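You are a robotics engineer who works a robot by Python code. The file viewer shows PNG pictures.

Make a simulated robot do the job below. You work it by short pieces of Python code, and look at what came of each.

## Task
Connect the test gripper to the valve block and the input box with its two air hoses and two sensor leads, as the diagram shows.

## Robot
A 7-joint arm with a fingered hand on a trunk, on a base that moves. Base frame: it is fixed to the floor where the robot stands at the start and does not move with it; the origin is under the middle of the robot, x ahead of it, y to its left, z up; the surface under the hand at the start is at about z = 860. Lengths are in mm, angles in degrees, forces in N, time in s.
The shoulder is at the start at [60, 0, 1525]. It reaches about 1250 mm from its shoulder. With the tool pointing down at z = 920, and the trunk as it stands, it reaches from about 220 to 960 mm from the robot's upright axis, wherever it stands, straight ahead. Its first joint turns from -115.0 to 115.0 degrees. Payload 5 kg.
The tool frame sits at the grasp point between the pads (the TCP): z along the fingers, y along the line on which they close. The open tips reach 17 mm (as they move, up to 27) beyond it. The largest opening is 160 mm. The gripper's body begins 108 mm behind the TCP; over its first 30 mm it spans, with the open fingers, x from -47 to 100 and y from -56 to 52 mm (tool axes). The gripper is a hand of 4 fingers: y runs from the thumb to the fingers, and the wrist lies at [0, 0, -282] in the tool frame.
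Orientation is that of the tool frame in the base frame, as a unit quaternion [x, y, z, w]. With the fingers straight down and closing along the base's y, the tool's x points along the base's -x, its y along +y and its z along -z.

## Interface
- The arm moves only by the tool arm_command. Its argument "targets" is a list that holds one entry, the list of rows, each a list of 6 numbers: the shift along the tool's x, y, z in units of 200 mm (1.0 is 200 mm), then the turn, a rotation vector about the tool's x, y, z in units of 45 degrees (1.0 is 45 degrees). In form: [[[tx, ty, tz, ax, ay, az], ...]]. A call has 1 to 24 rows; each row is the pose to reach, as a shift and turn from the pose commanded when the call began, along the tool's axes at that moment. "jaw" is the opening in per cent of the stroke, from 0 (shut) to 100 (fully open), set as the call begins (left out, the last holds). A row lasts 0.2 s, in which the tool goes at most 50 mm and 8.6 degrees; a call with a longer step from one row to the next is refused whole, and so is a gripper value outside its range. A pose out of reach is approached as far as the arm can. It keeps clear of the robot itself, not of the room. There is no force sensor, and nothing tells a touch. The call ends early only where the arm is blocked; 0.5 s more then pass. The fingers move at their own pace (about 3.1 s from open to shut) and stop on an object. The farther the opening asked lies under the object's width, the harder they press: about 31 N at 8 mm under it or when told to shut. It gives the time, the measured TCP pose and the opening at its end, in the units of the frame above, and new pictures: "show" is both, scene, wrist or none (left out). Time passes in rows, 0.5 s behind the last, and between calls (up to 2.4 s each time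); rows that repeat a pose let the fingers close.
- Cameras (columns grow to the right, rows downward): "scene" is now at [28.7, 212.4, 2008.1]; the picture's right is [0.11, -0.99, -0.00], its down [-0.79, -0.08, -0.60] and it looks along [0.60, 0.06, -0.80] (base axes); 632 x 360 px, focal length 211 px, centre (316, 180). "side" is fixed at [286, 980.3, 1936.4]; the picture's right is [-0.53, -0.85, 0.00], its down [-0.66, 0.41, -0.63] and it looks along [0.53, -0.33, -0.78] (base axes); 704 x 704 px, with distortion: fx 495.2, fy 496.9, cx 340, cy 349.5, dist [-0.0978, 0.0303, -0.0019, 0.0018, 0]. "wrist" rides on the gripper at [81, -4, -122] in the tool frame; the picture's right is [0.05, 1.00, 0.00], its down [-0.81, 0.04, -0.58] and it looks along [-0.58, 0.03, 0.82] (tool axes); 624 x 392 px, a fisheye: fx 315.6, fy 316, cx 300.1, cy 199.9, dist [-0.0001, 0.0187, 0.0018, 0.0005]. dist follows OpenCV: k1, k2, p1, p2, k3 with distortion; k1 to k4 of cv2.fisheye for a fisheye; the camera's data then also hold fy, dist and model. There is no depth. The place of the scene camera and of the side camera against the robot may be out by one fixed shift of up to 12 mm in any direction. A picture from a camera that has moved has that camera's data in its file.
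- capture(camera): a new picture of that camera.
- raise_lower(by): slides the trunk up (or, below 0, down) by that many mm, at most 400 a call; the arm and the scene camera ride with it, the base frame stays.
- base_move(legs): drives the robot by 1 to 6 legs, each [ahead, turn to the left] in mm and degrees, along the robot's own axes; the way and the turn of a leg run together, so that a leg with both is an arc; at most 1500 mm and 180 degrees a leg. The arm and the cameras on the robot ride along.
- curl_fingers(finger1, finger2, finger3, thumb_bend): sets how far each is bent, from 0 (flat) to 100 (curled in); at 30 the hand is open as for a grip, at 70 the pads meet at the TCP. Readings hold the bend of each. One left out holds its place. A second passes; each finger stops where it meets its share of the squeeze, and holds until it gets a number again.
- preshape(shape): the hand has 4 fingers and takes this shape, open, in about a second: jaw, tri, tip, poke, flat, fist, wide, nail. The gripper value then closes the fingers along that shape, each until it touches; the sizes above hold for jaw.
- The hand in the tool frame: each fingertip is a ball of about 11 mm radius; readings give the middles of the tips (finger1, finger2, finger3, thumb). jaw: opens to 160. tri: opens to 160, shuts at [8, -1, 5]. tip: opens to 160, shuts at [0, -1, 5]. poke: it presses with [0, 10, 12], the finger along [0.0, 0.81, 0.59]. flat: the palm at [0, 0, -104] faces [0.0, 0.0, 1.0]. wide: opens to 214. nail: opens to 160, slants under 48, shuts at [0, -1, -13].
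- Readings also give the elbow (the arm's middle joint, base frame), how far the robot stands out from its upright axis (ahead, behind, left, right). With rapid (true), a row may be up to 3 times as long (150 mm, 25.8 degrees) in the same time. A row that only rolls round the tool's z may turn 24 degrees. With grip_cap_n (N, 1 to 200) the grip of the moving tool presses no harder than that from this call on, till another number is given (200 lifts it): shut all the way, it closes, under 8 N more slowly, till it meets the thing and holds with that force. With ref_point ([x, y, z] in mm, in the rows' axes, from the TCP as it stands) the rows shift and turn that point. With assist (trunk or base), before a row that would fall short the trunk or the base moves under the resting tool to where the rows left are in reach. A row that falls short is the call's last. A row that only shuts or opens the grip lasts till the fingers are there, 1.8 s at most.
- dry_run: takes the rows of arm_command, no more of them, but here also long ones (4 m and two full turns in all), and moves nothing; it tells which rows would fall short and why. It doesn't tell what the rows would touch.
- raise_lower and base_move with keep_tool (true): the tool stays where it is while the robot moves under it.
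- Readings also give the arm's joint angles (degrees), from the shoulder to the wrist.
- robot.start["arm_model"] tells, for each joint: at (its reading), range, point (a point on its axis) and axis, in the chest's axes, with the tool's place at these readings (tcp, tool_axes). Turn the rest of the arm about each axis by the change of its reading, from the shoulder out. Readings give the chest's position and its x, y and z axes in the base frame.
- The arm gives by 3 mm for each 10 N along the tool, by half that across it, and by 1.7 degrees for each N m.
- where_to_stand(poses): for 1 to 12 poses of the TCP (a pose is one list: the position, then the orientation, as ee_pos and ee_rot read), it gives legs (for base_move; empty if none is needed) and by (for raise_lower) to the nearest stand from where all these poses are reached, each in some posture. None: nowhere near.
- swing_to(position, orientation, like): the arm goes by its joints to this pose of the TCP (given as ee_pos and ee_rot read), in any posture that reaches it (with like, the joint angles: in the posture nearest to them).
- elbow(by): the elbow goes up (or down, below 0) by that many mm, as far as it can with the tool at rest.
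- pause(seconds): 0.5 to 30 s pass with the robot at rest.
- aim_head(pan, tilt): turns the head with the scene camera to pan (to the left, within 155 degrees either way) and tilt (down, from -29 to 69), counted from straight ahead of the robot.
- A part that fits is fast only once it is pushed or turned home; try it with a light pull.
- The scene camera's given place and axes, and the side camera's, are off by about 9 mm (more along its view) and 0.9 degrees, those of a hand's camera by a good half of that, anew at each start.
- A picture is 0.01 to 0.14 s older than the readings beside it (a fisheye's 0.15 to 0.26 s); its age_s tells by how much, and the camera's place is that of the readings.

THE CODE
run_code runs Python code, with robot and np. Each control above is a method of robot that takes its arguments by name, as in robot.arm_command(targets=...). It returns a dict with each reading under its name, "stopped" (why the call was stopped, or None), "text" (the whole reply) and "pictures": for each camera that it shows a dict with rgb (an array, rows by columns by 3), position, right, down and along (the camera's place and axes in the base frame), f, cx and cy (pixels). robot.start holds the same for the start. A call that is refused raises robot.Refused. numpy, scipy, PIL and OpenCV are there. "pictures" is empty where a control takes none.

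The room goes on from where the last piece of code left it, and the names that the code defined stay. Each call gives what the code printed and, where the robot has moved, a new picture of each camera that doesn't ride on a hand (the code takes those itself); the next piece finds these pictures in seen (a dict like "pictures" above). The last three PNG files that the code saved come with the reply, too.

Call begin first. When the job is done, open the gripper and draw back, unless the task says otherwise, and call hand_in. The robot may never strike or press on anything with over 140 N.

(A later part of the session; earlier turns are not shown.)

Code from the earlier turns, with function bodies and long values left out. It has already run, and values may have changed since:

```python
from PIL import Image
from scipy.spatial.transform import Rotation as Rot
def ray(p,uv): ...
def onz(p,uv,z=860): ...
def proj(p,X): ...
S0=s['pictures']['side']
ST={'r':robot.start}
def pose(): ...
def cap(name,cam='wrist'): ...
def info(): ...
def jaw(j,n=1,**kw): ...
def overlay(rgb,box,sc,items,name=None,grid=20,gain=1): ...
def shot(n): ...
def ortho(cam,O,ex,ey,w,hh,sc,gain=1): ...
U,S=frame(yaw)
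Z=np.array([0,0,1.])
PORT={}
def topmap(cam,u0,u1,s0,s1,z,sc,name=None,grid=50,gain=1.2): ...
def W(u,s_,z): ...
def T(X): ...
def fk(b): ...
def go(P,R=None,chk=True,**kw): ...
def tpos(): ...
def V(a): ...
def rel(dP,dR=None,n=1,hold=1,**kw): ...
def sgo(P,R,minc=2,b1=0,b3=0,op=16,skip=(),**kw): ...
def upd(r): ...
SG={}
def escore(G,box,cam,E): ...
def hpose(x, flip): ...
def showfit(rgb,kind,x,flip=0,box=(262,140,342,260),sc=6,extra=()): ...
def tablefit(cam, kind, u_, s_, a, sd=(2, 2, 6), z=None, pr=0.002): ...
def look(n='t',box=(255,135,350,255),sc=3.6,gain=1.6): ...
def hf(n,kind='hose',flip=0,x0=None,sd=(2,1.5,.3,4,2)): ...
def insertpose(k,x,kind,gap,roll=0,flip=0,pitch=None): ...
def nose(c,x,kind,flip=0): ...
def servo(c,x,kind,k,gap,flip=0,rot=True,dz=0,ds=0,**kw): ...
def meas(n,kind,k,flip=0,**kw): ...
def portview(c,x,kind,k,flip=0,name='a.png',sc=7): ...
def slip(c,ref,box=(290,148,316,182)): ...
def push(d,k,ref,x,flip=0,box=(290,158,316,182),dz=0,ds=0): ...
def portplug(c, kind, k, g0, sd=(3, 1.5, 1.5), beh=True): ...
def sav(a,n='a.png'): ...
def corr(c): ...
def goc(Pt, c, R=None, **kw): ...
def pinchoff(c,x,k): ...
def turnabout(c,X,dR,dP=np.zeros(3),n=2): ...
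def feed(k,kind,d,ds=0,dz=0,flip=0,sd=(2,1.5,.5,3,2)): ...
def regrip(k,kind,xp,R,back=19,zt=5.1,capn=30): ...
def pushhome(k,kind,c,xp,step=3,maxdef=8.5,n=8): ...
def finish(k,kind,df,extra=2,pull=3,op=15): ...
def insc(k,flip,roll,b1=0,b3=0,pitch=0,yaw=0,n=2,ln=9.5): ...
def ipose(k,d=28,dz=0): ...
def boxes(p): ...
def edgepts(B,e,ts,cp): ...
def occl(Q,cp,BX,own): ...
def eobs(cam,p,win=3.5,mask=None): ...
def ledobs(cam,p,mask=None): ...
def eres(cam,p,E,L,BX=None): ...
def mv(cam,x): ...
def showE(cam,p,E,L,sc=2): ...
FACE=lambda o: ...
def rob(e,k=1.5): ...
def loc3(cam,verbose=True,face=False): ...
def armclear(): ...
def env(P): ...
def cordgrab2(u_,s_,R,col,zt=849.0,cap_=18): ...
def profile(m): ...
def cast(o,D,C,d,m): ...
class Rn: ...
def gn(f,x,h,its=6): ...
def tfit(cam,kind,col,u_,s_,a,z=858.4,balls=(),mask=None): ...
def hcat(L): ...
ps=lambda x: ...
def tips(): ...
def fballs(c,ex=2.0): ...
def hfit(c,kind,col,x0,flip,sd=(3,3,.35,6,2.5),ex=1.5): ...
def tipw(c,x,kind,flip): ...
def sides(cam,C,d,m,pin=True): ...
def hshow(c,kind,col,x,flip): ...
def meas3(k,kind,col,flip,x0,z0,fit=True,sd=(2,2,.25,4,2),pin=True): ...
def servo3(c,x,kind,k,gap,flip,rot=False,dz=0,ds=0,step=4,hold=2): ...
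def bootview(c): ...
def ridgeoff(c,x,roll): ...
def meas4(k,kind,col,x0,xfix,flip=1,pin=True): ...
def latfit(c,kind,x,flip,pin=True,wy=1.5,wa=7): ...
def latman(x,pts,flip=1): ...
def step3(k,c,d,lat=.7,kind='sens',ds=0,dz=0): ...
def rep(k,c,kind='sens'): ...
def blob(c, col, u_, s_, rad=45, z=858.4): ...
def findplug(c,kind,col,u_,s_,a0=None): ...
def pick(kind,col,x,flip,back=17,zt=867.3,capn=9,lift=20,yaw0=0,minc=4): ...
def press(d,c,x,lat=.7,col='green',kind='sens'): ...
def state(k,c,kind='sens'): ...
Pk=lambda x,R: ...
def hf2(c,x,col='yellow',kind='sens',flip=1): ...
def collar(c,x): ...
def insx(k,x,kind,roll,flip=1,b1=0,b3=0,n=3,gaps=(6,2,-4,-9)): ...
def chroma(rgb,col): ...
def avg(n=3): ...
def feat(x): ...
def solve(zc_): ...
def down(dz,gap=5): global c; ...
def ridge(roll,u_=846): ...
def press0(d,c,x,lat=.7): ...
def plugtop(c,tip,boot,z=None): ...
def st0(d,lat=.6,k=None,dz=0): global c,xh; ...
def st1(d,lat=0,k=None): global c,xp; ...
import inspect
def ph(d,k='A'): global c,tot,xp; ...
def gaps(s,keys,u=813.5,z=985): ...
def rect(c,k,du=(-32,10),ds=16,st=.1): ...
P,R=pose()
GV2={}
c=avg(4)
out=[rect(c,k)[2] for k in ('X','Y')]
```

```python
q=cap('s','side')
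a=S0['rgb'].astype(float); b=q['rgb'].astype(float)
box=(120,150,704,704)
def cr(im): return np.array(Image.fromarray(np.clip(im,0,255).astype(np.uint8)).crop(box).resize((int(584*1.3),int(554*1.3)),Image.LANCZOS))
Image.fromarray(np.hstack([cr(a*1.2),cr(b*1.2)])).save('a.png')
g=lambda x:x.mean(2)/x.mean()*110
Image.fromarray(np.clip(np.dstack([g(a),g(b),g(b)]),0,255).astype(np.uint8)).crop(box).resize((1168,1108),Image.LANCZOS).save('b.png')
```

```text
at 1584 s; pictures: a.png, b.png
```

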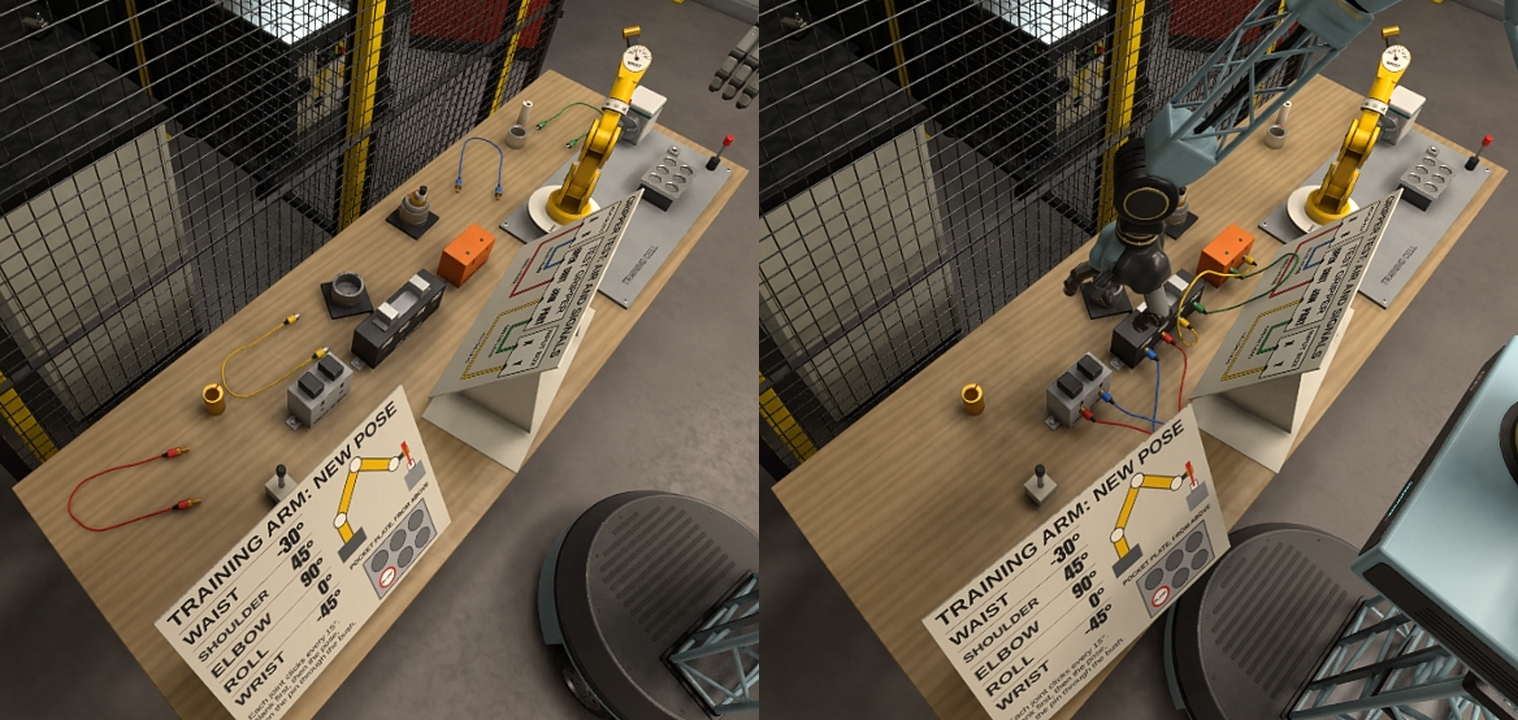

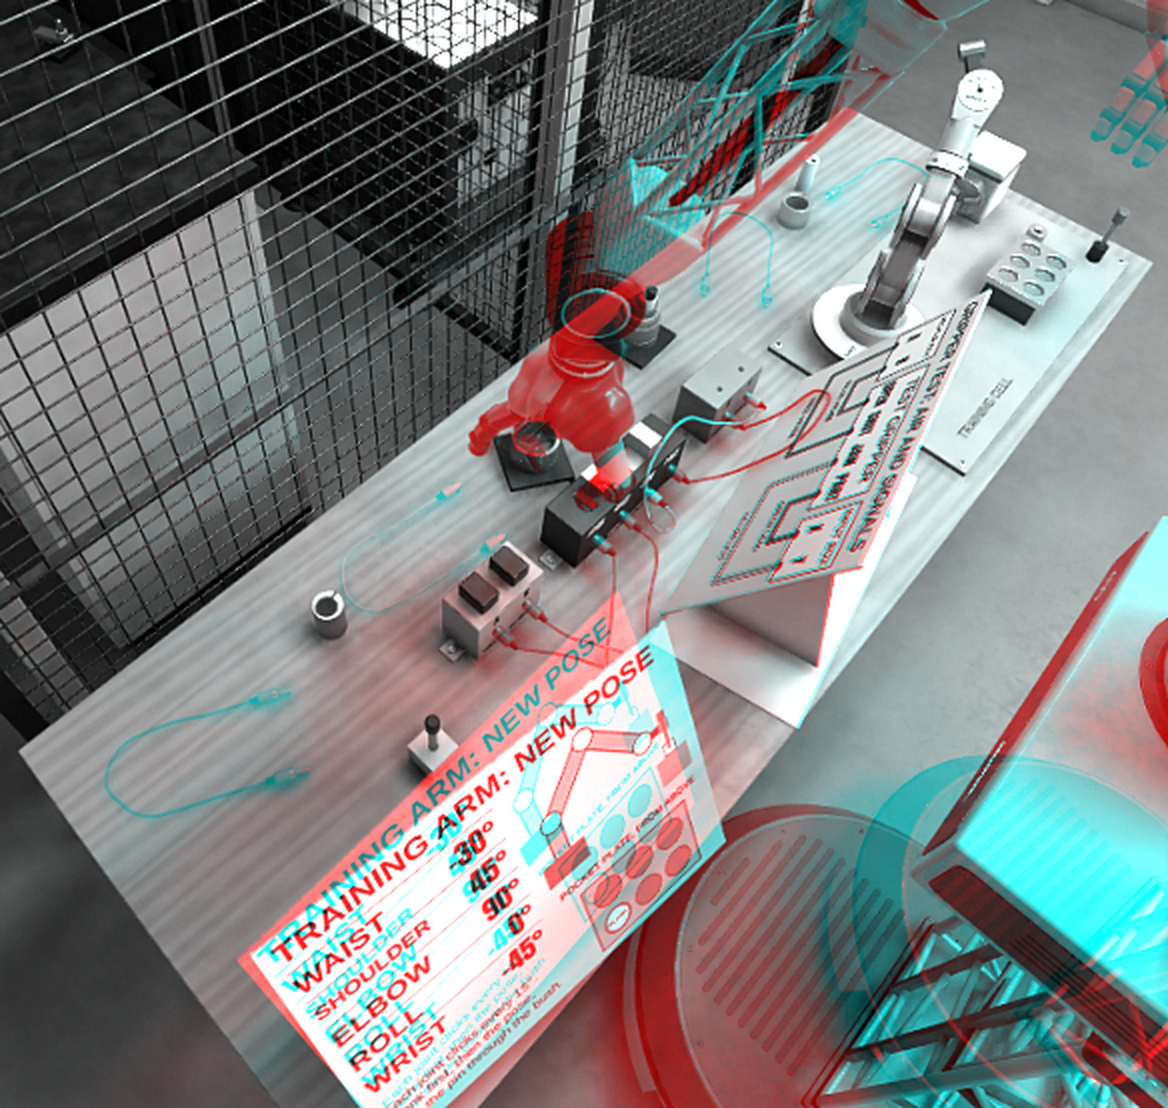

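```python
sgo(W(815,430,1270),V(-90),b1=30,b3=30,op=40,step=30,hold=0)
sgo(W(780,470,1270),V(0),b1=30,b3=30,op=40,step=30,hold=0); info(); print(armclear())
upd(robot.preshape(shape='jaw')); jaw(0,1,grip_cap_n=10); jaw(0,6); print(ST['r']['fingertips'],ST['r']['bend'])
def lst(P,R): return [float(x) for x in np.r_[P,Rot.from_matrix(R).as_quat()]]
poses=[lst(W(430,515,1200),V(0)),lst(W(430,515,935),V(0)),lst(W(510,520,935),V(0))]
print(robot.where_to_stand(poses=poses)['text'][:400])
rows=[]
p,R0=pose()
for X in (W(600,500,1270),W(430,515,1250),W(430,515,1100),W(430,515,935),W(510,520,935)):
    rows.append([float(x) for x in np.r_[R0.T@(X-p)/200,0,0,0]])
print(robot.dry_run(targets=[rows])['text'][:800])
c=shot('v'); Image.fromarray(c['rgb']).resize((1248,784)).save('a.png')
```

```text
go: off by [ 1.   3.3 -1.7]
go: off by [-1.5 -2.5 -0.8]
pos [657.3, 626.2, 1269.2] rot [-0.112, 0.994, -0.004, 0.004] w 111.9 J [34.8, 33.9, 65.0, 120.1, -40.8, 51.9, -36.7] elbow [472.5, 290.4, 1812.3] base [130.1, 354.5, 12.2] chest [128.6, 355.3, 1409.0]
[(289.0, 'sign'), (343.0, 'sign2')]
[[29.3, 1.8, 5.2], [0.4, 8.6, 6.9], [-29.6, 2.7, 4.2], [-0.2, -10.3, 3.5]] [73.0, 70.0, 73.0, 71.0]
legs: [[0.0, 45.0], [-106.1, 0.0], [0.0, -45.0]]
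by: 0.0
would fall short: row 2, 3, 4, 5 (row 2: joint 4 at its end (1 is at the shoulder); short by 104.0 mm and 0.0 degrees; another posture of the arm reaches the last pose; with assist the robot looks for a place from which the rows are in reach)
fingertips at the last pose, as now bent (base frame): [[353.0, 615.0, 933.0], [381.0, 628.0, 931.0], [412.0, 628.0, 934.0], [385.0, 610.0, 935.0]]
at 1597 s; pictures: scene, side, a.png
```

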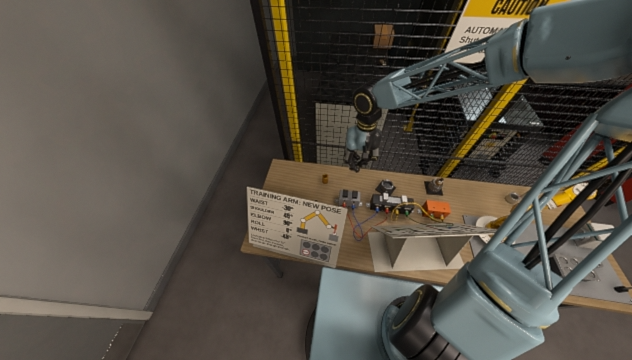

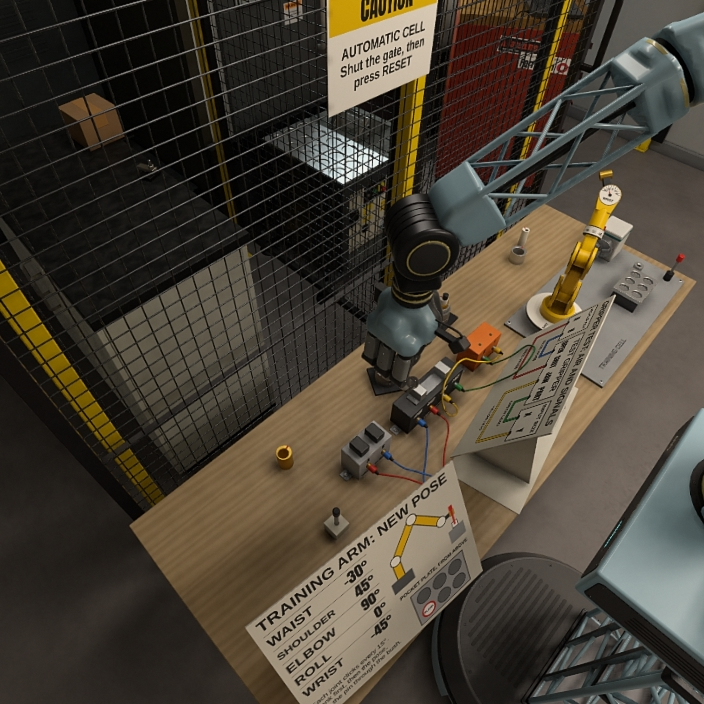

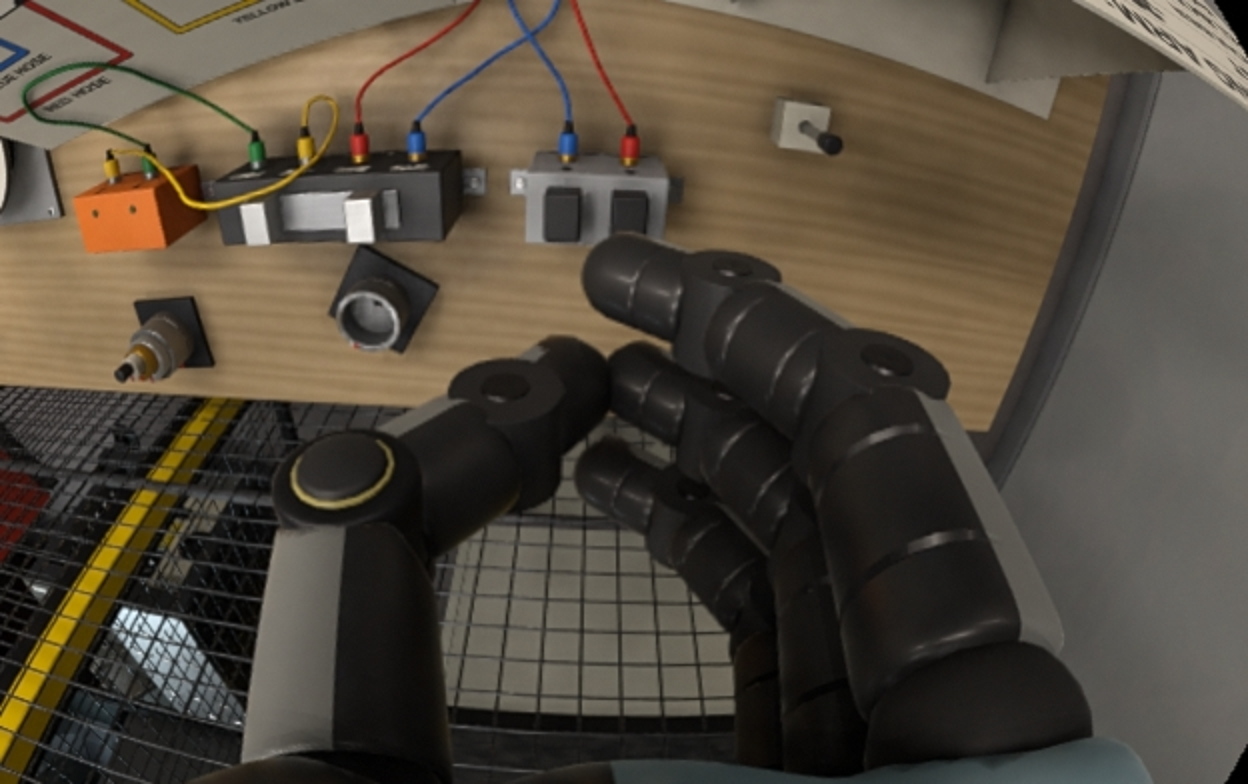

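```python
r=robot.aim_head(pan=155,tilt=50); a=r['pictures']['scene']['rgb']
r=robot.aim_head(pan=-155,tilt=50); b=r['pictures']['scene']['rgb']
r=robot.aim_head(pan=5,tilt=53); upd(r)
Image.fromarray(np.vstack([a,b])).resize((948,1080)).save('a.png')
```

```text
at 1607 s; pictures: scene, side, a.png
```

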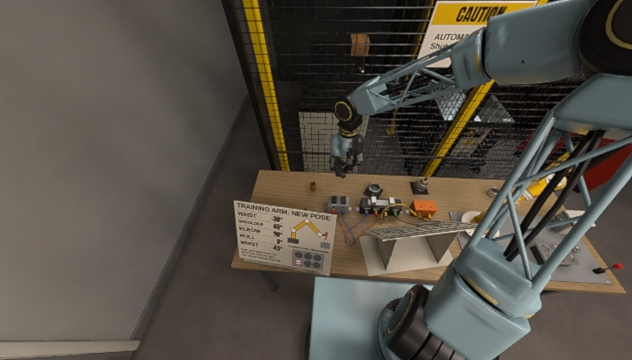

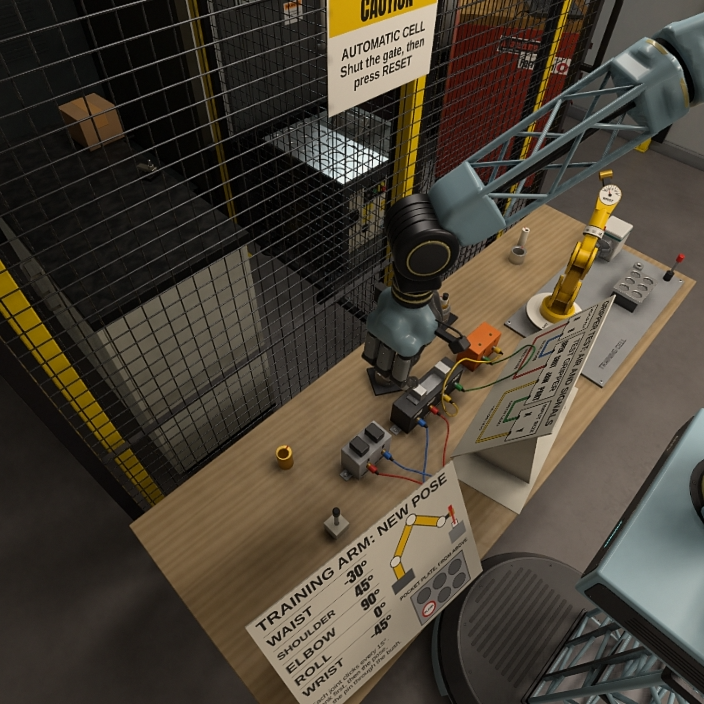

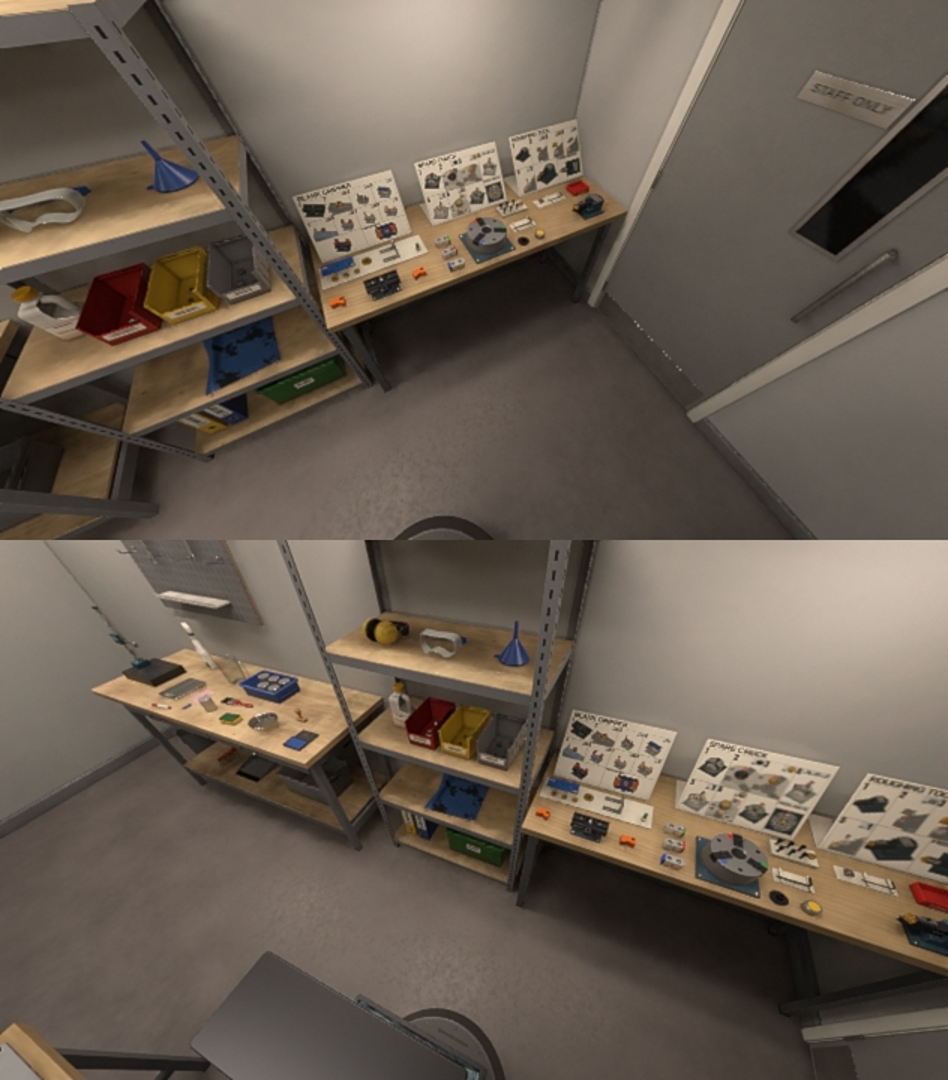

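```python
r=upd(robot.base_move(legs=[[-300,0]])); print(r['stopped']); info(); print(tpos())
rows=[]
p,R0=pose()
for X in (W(420,520,1270),W(420,520,1100),W(420,520,935),W(510,520,935)):
    rows.append([float(x) for x in np.r_[R0.T@(X-p)/200,0,0,0]])
print(robot.dry_run(targets=[rows])['text'][:800])
c=shot('v'); Image.fromarray(c['rgb']).resize((1248,784)).save('a.png')
```

```text
None
pos [364.4, 564.1, 1271.3] rot [-0.111, 0.994, -0.004, 0.003] w 0.0 J [34.8, 33.9, 64.9, 120.0, -40.7, 52.0, -36.6] elbow [179.0, 229.9, 1812.8] base [-164.4, 292.1, 12.4] chest [-164.5, 291.9, 1408.2]
[ 478.6  471.1 1271.3]
every row is in reach
fingertips at the last pose, as now bent (base frame): [[354.0, 614.0, 929.0], [382.0, 627.0, 928.0], [413.0, 627.0, 931.0], [386.0, 608.0, 932.0]]
at 1610 s; pictures: scene, side, a.png
```

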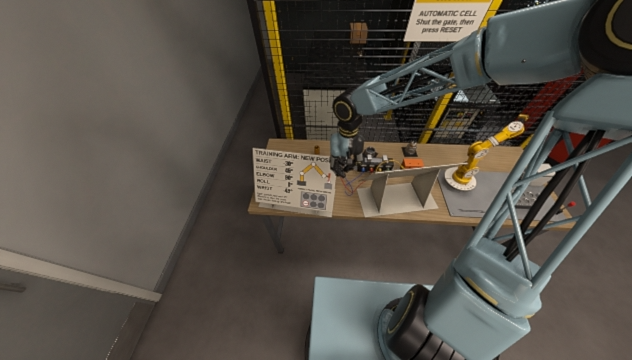

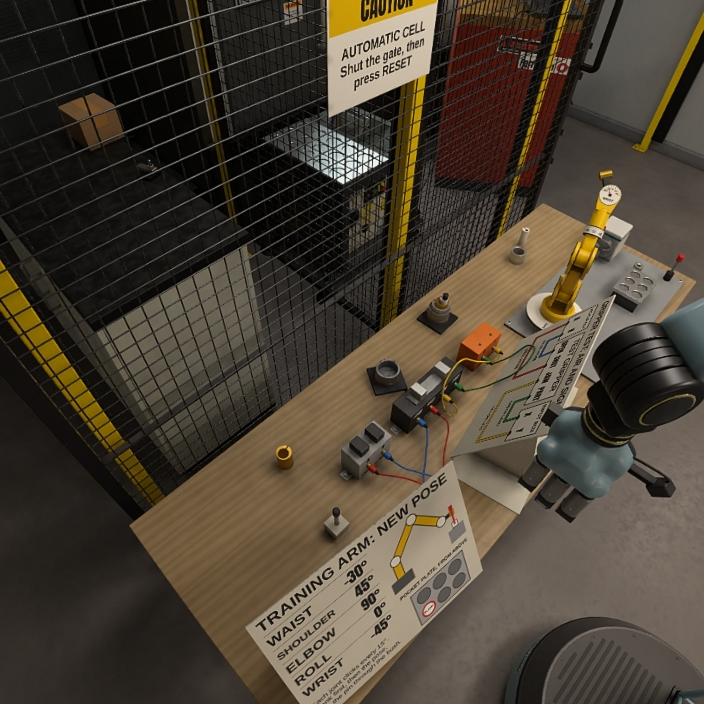

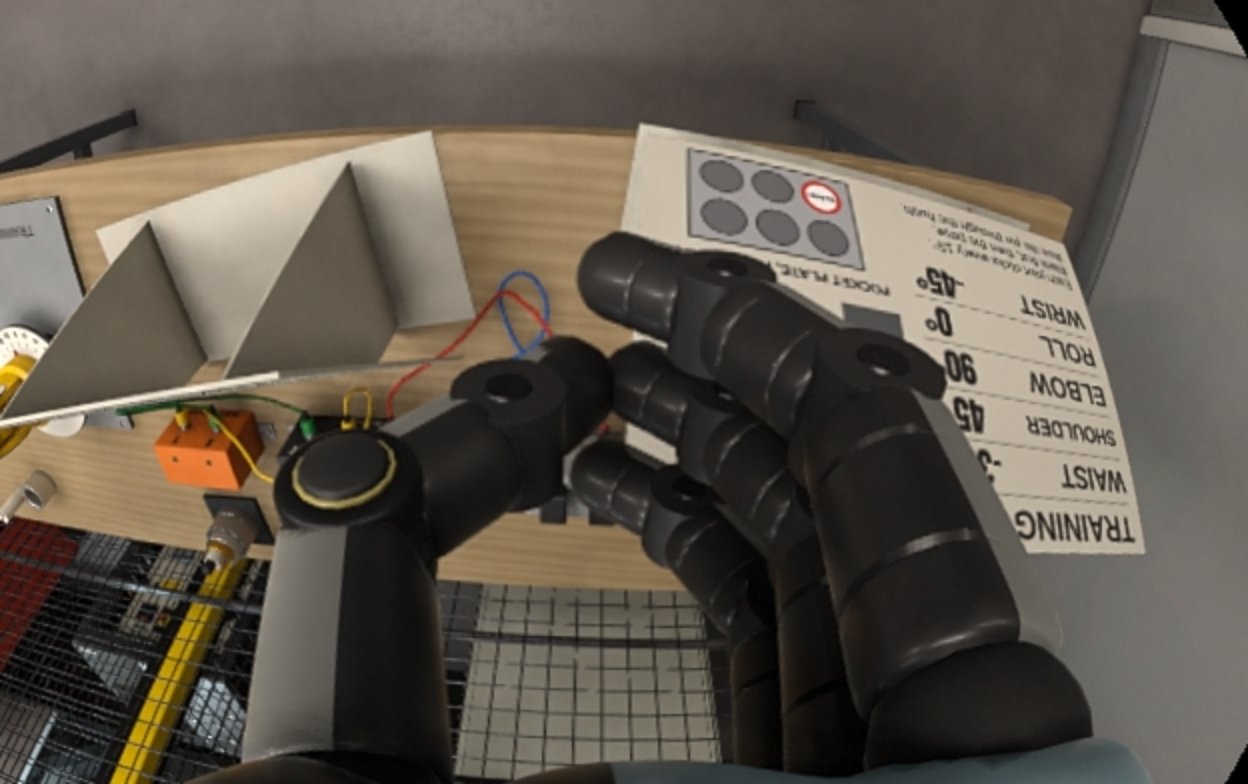

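```python
def tri(obs):
    A=np.zeros((3,3)); b=np.zeros(3)
    for cam,uv in obs:
        d=ray(cam,np.array(uv,float)); d=d/np.linalg.norm(d); M=np.eye(3)-np.outer(d,d); A+=M; b+=M@np.array(cam['position'],float)
    X=np.linalg.solve(A,b); return X,[np.round(proj(cam,X)-np.array(uv),1) for cam,uv in obs]
c1=c
sgo(W(410,530,1270),V(0),b1=70,b3=70,op=0,step=30,hold=0)
sgo(W(410,530,1040),V(0),b1=70,b3=70,op=0,step=30,hold=1); info(); print(armclear())
c2=shot('v2'); Image.fromarray(c2['rgb']).resize((1248,784)).save('a.png')
print(T(onz(c1,np.array([320.5,62.]),905)),T(onz(c1,np.array([320.5,62.]),925)))
for z in (905,925): print(z,T(onz(S0,np.array([482,574.]),z)),T(onz(S0,np.array([467,552.]),z)))
```

```text
pos [283.8, 608.1, 1039.6] rot [-0.106, 0.994, 0.003, 0.001] w 0.0 J [6.9, 47.9, 37.5, 127.8, -69.6, 28.4, -2.6] elbow [283.8, 367.3, 1720.3] base [-164.4, 292.1, 12.4] chest [-164.9, 291.6, 1408.8]
[(123.0, 'rib2'), (202.0, 'sign')]
[474.5 502.6 905. ] [471.1 501.1 925. ]
905 [475.7 515.2 905. ] [524.  501.4 905. ]
925 [476.  522.5 925. ] [523.4 509.1 925. ]
at 1613 s; pictures: scene, side, a.png
```

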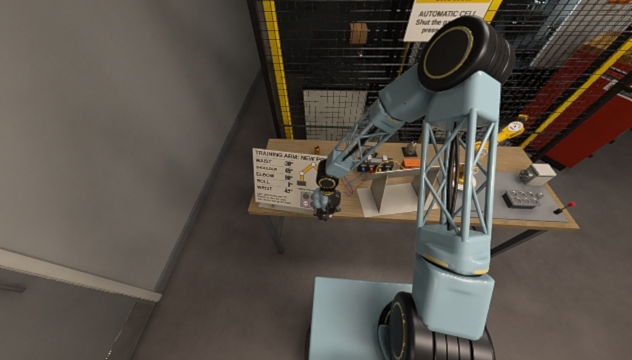

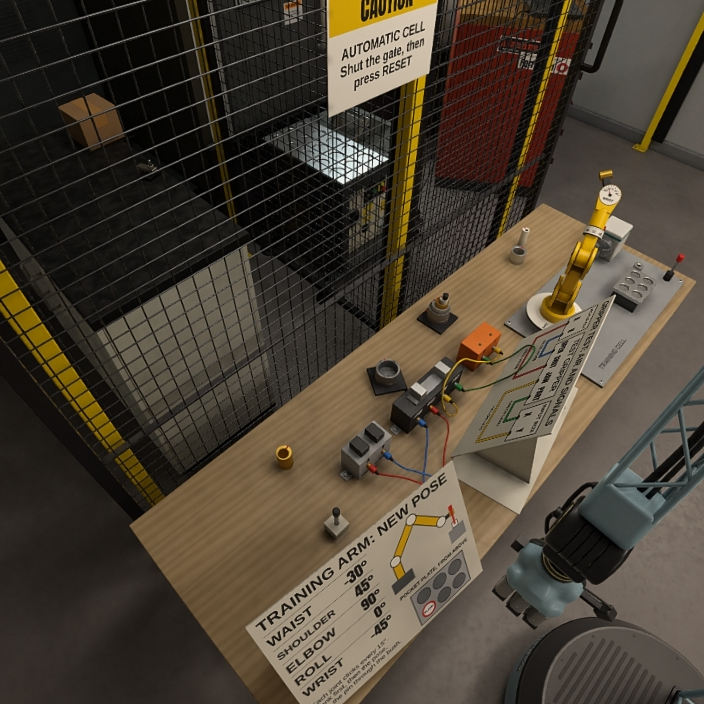

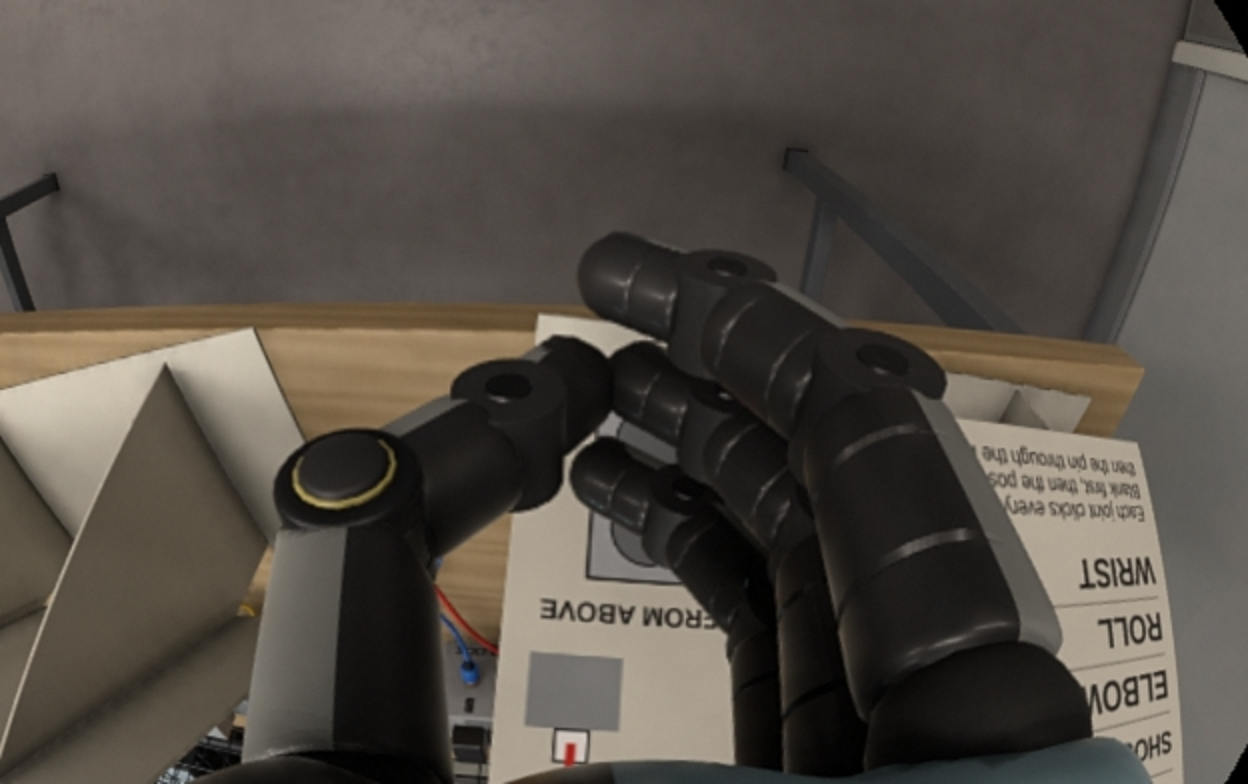

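```python
for nm,a,b in (('BL',(1063,240),(1138,443)),('plate',(689,237),(587,579)),('corner',(641,124),(539,314))):
    X,res=tri([(c1,np.array(a)/2-.5),(c2,np.array(b)/2-.5)]); print(nm,T(X),res)
Image.fromarray(np.array(overlay(c2['rgb'],(230,140,350,300),6,(),None,10,1.0))).save('a.png')
```

```text
BL [515.7 912.2 920.6] [array([-0.7,  0.3]), array([ 1. , -0.4])]
plate [532.2 532.5 999.7] [array([-0.7, -0.2]), array([1.1, 0.3])]
corner [481.2 503.9 858.2] [array([-0.7, -0.4]), array([1.1, 0.5])]
at 1613 s; pictures: a.png
```

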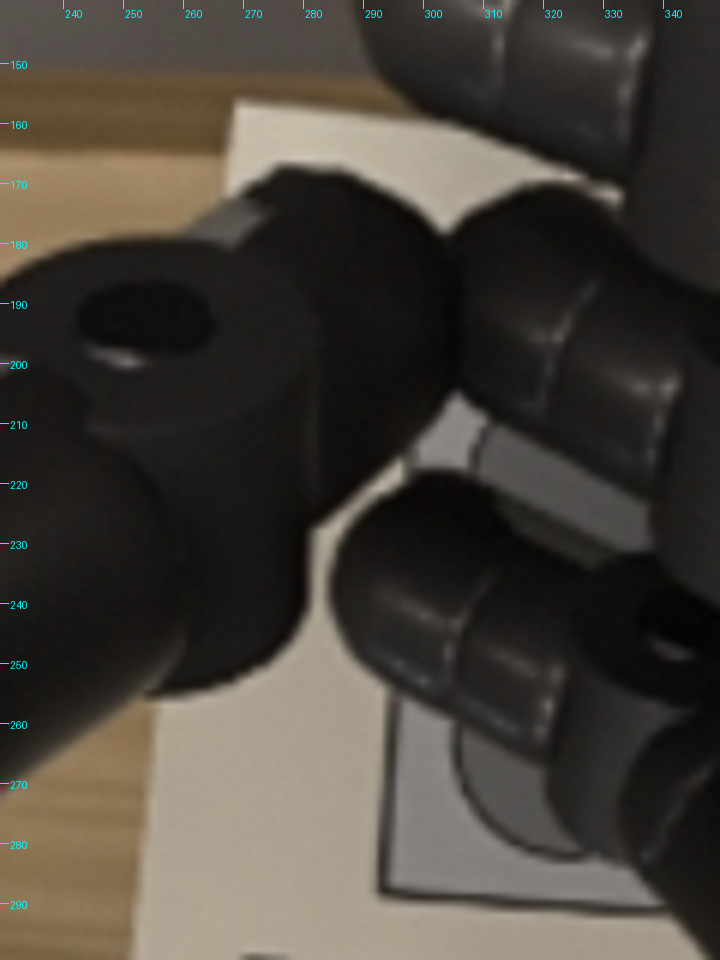

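```python
go(W(430,527,948),V(0),step=20,hold=1); print(tpos(),armclear())
def cmp(box=(230,430,540,704),sc=3):
    q=cap('s','side'); a=S0['rgb'].astype(float); b=q['rgb'].astype(float); g=lambda x:x.mean(2)/x.mean()*100
    return np.array(Image.fromarray(np.clip(np.dstack([g(a),g(b),g(b)]),0,255).astype(np.uint8)).crop(box).resize(((box[2]-box[0])*sc,(box[3]-box[1])*sc),Image.LANCZOS))
go(W(475,527,948),V(0),step=3,hold=1); print(tpos())
Image.fromarray(cmp()).save('b.png')
c2=shot('v2'); Image.fromarray(c2['rgb']).resize((1248,784)).save('a.png')
```

```text
[427.7 527.  948.1] [(43.0, 'rib2'), (138.0, 'sign2')]
[476.6 527.2 948. ]
at 1619 s; pictures: scene, side, b.png, a.png
```

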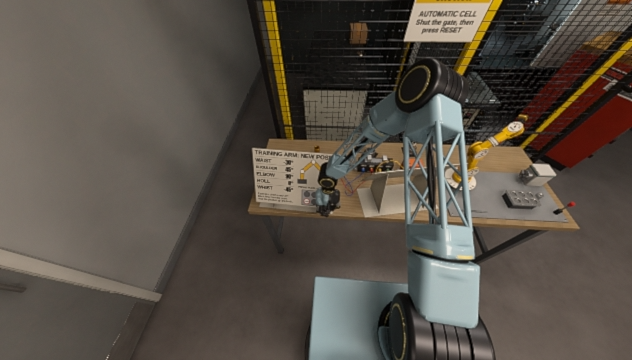

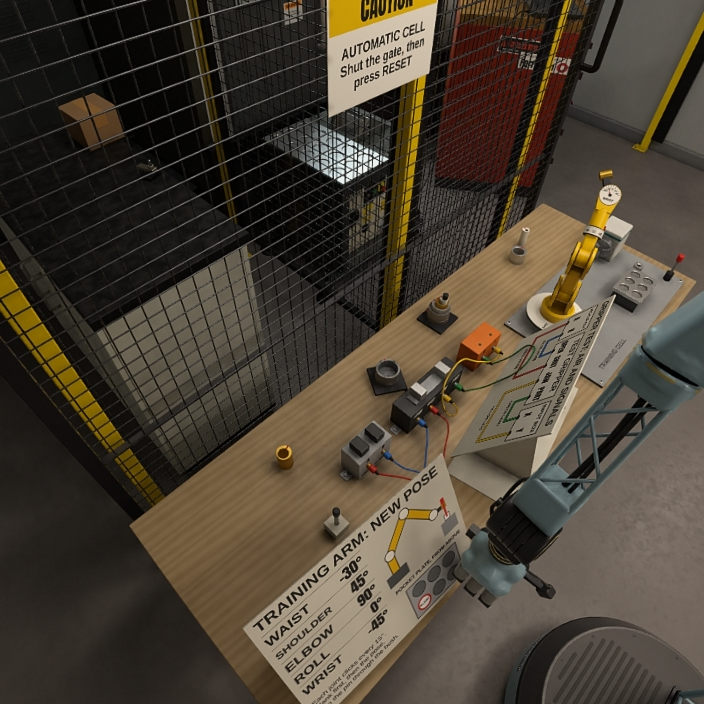

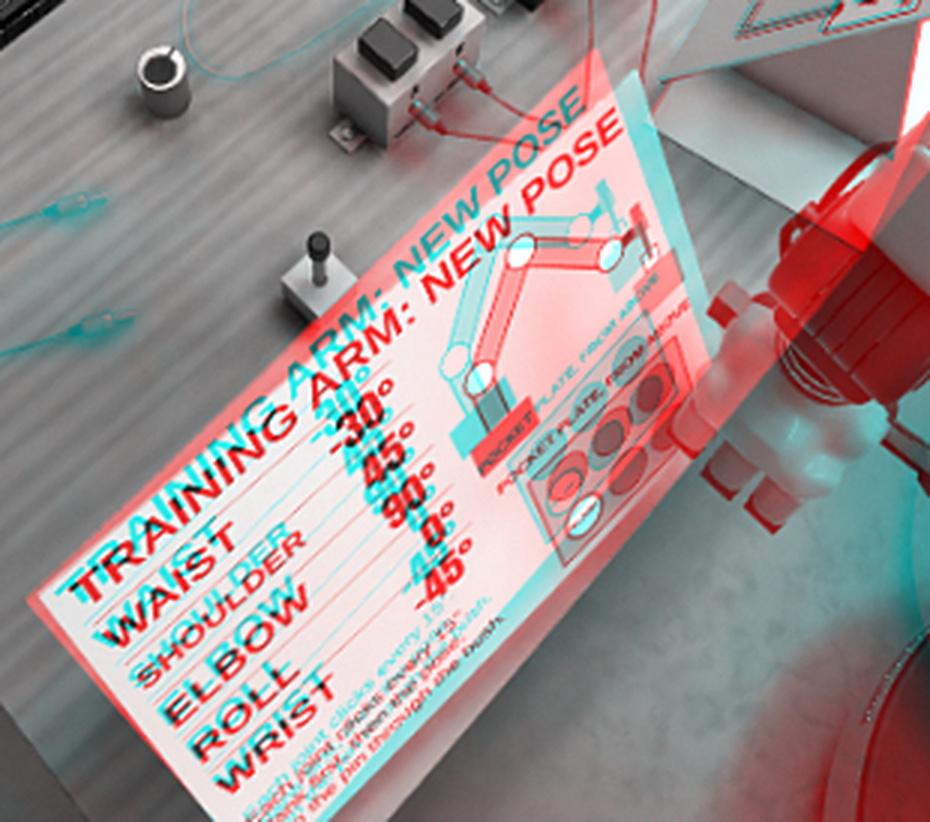

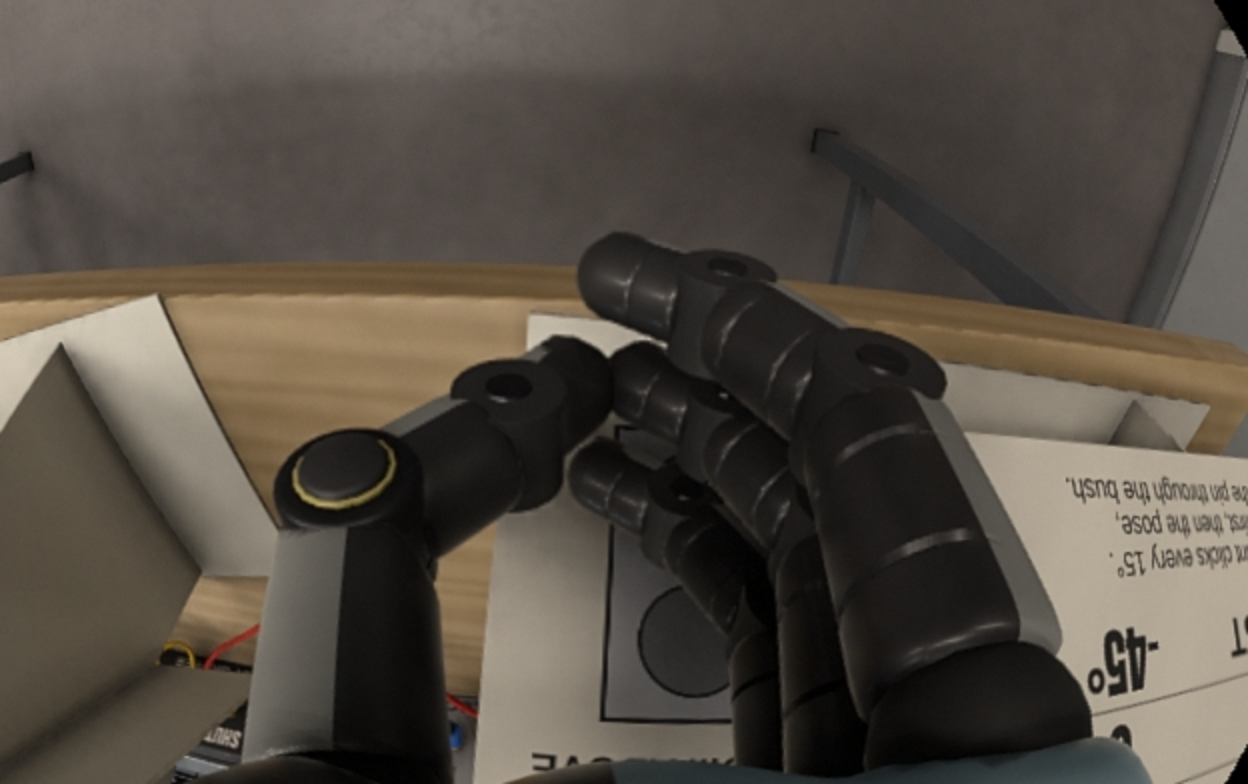

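```python
rel(23*U,n=9,hold=1); print(tpos())
Image.fromarray(cmp()).save('b.png')
rel(-40*U,n=4,hold=1); print(tpos())
Image.fromarray(cmp()).save('c.png')
```

```text
[498.9 527.3 948.5]
[460.7 527.4 947.7]
at 1622 s; pictures: scene, side, b.png, c.png
```

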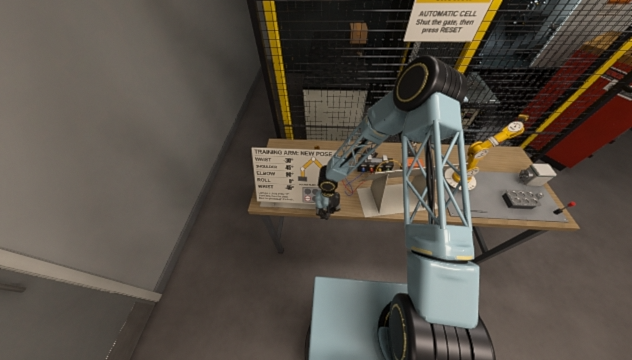

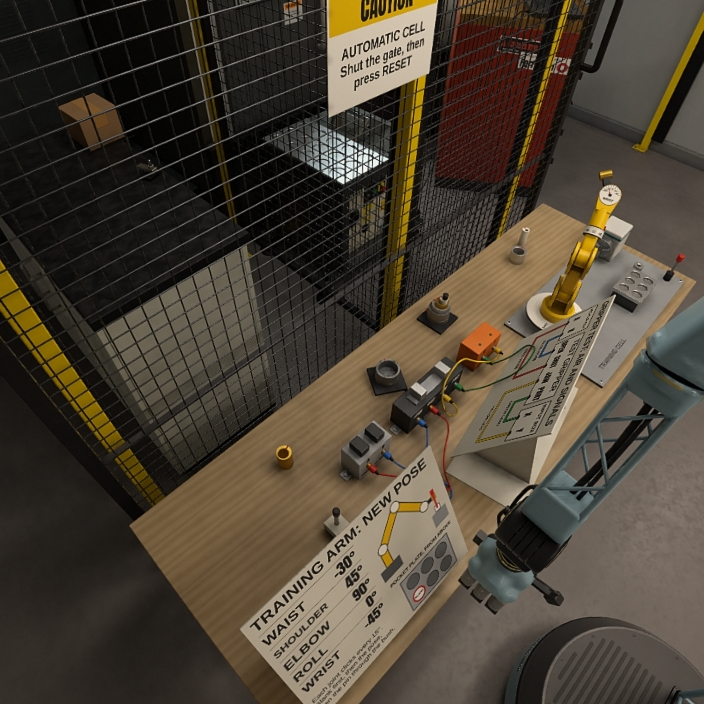

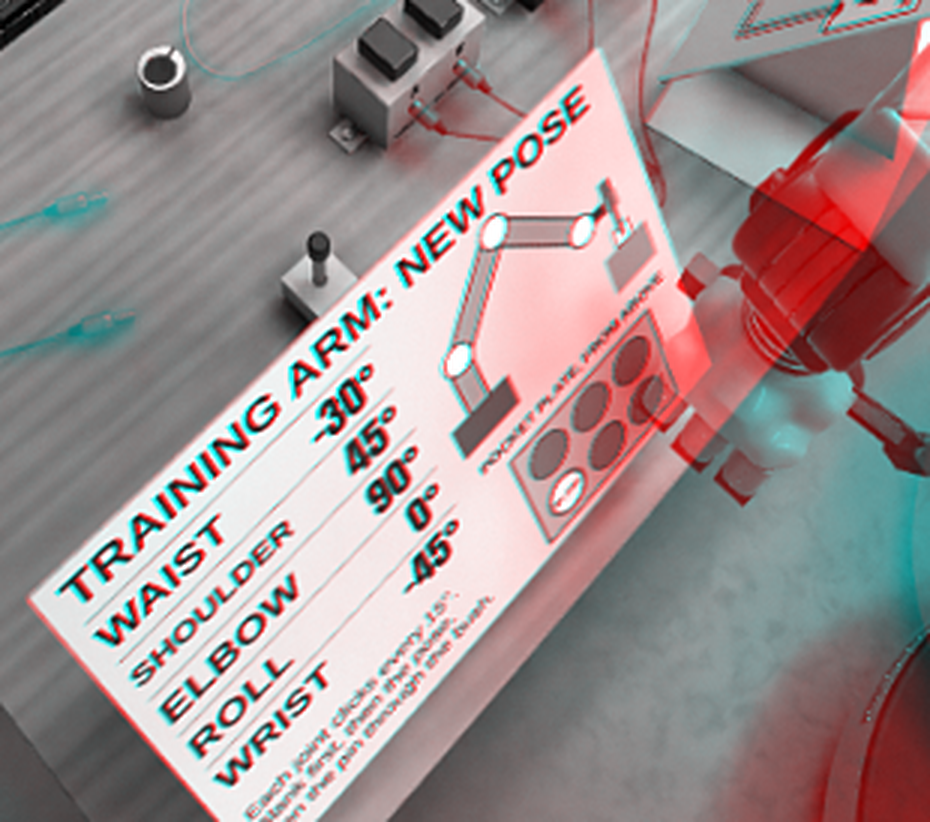

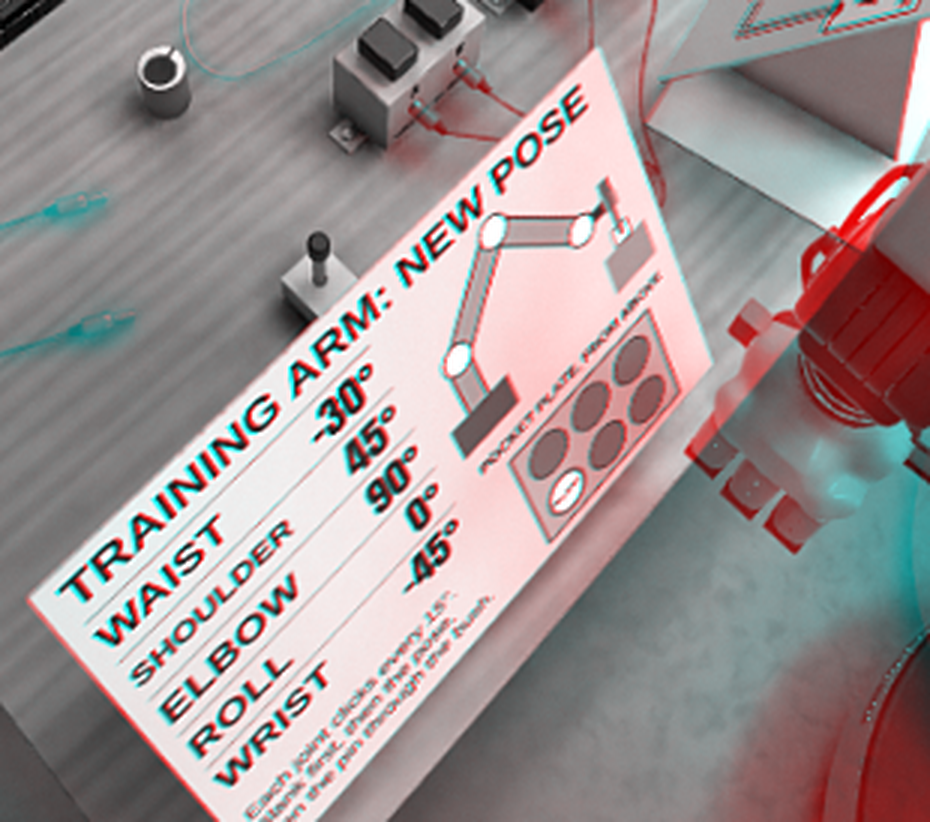

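```python
SG.pop(2,None)
go(W(410,527,1000),V(0),step=20,hold=0)
sgo(W(410,500,1280),V(0),b1=70,b3=70,op=0,step=30,hold=0)
jaw(100,8,grip_cap_n=200); print(ST['r']['width'])
sgo(W(620,330,1330),V(0),b1=30,b3=30,op=160,step=30,hold=1); print(armclear())
c=avg(2); Image.fromarray(c['rgb']).resize((1560,980),Image.LANCZOS).save('a.png')
sgo(W(380,400,1330),V(0),b1=30,b3=30,op=160,step=30,hold=1); info()
q=cap('s','side'); q2=dict(S0); q2['rgb']=np.mean([cap('s','side')['rgb'] for i in range(3)],0).astype(np.uint8)
A0=W(761.3,-52.5,925); A1=W(685.2,361.1,925); A2=W(615.6,-79.3,1174.6)
ex=(A1-A0)/np.linalg.norm(A1-A0); ey=(A0-A2)/np.linalg.norm(A0-A2)
Image.fromarray(ortho(S0,A2-15*ex-15*ey,ex,ey,460,330,2.6,1.3)).save('b.png')
Image.fromarray(q2['rgb']).crop((310,290,580,530)).resize((1350,1200),Image.LANCZOS).save('c.png')
```

```text
159.4
[(369.0, 'sign'), (411.0, 'sign2')]
go: off by [ 1.1 -3.1 -2.9]
pos [284.8, 470.1, 1327.1] rot [-0.108, 0.994, 0.0, 0.002] w 159.4 J [66.1, 19.8, 86.8, 132.1, -26.4, 49.7, -51.7] elbow [29.0, 190.4, 1877.9] base [-164.3, 292.1, 12.4] chest [-164.4, 291.9, 1408.1]
at 1633 s; pictures: scene, side, a.png, b.png, c.png
```

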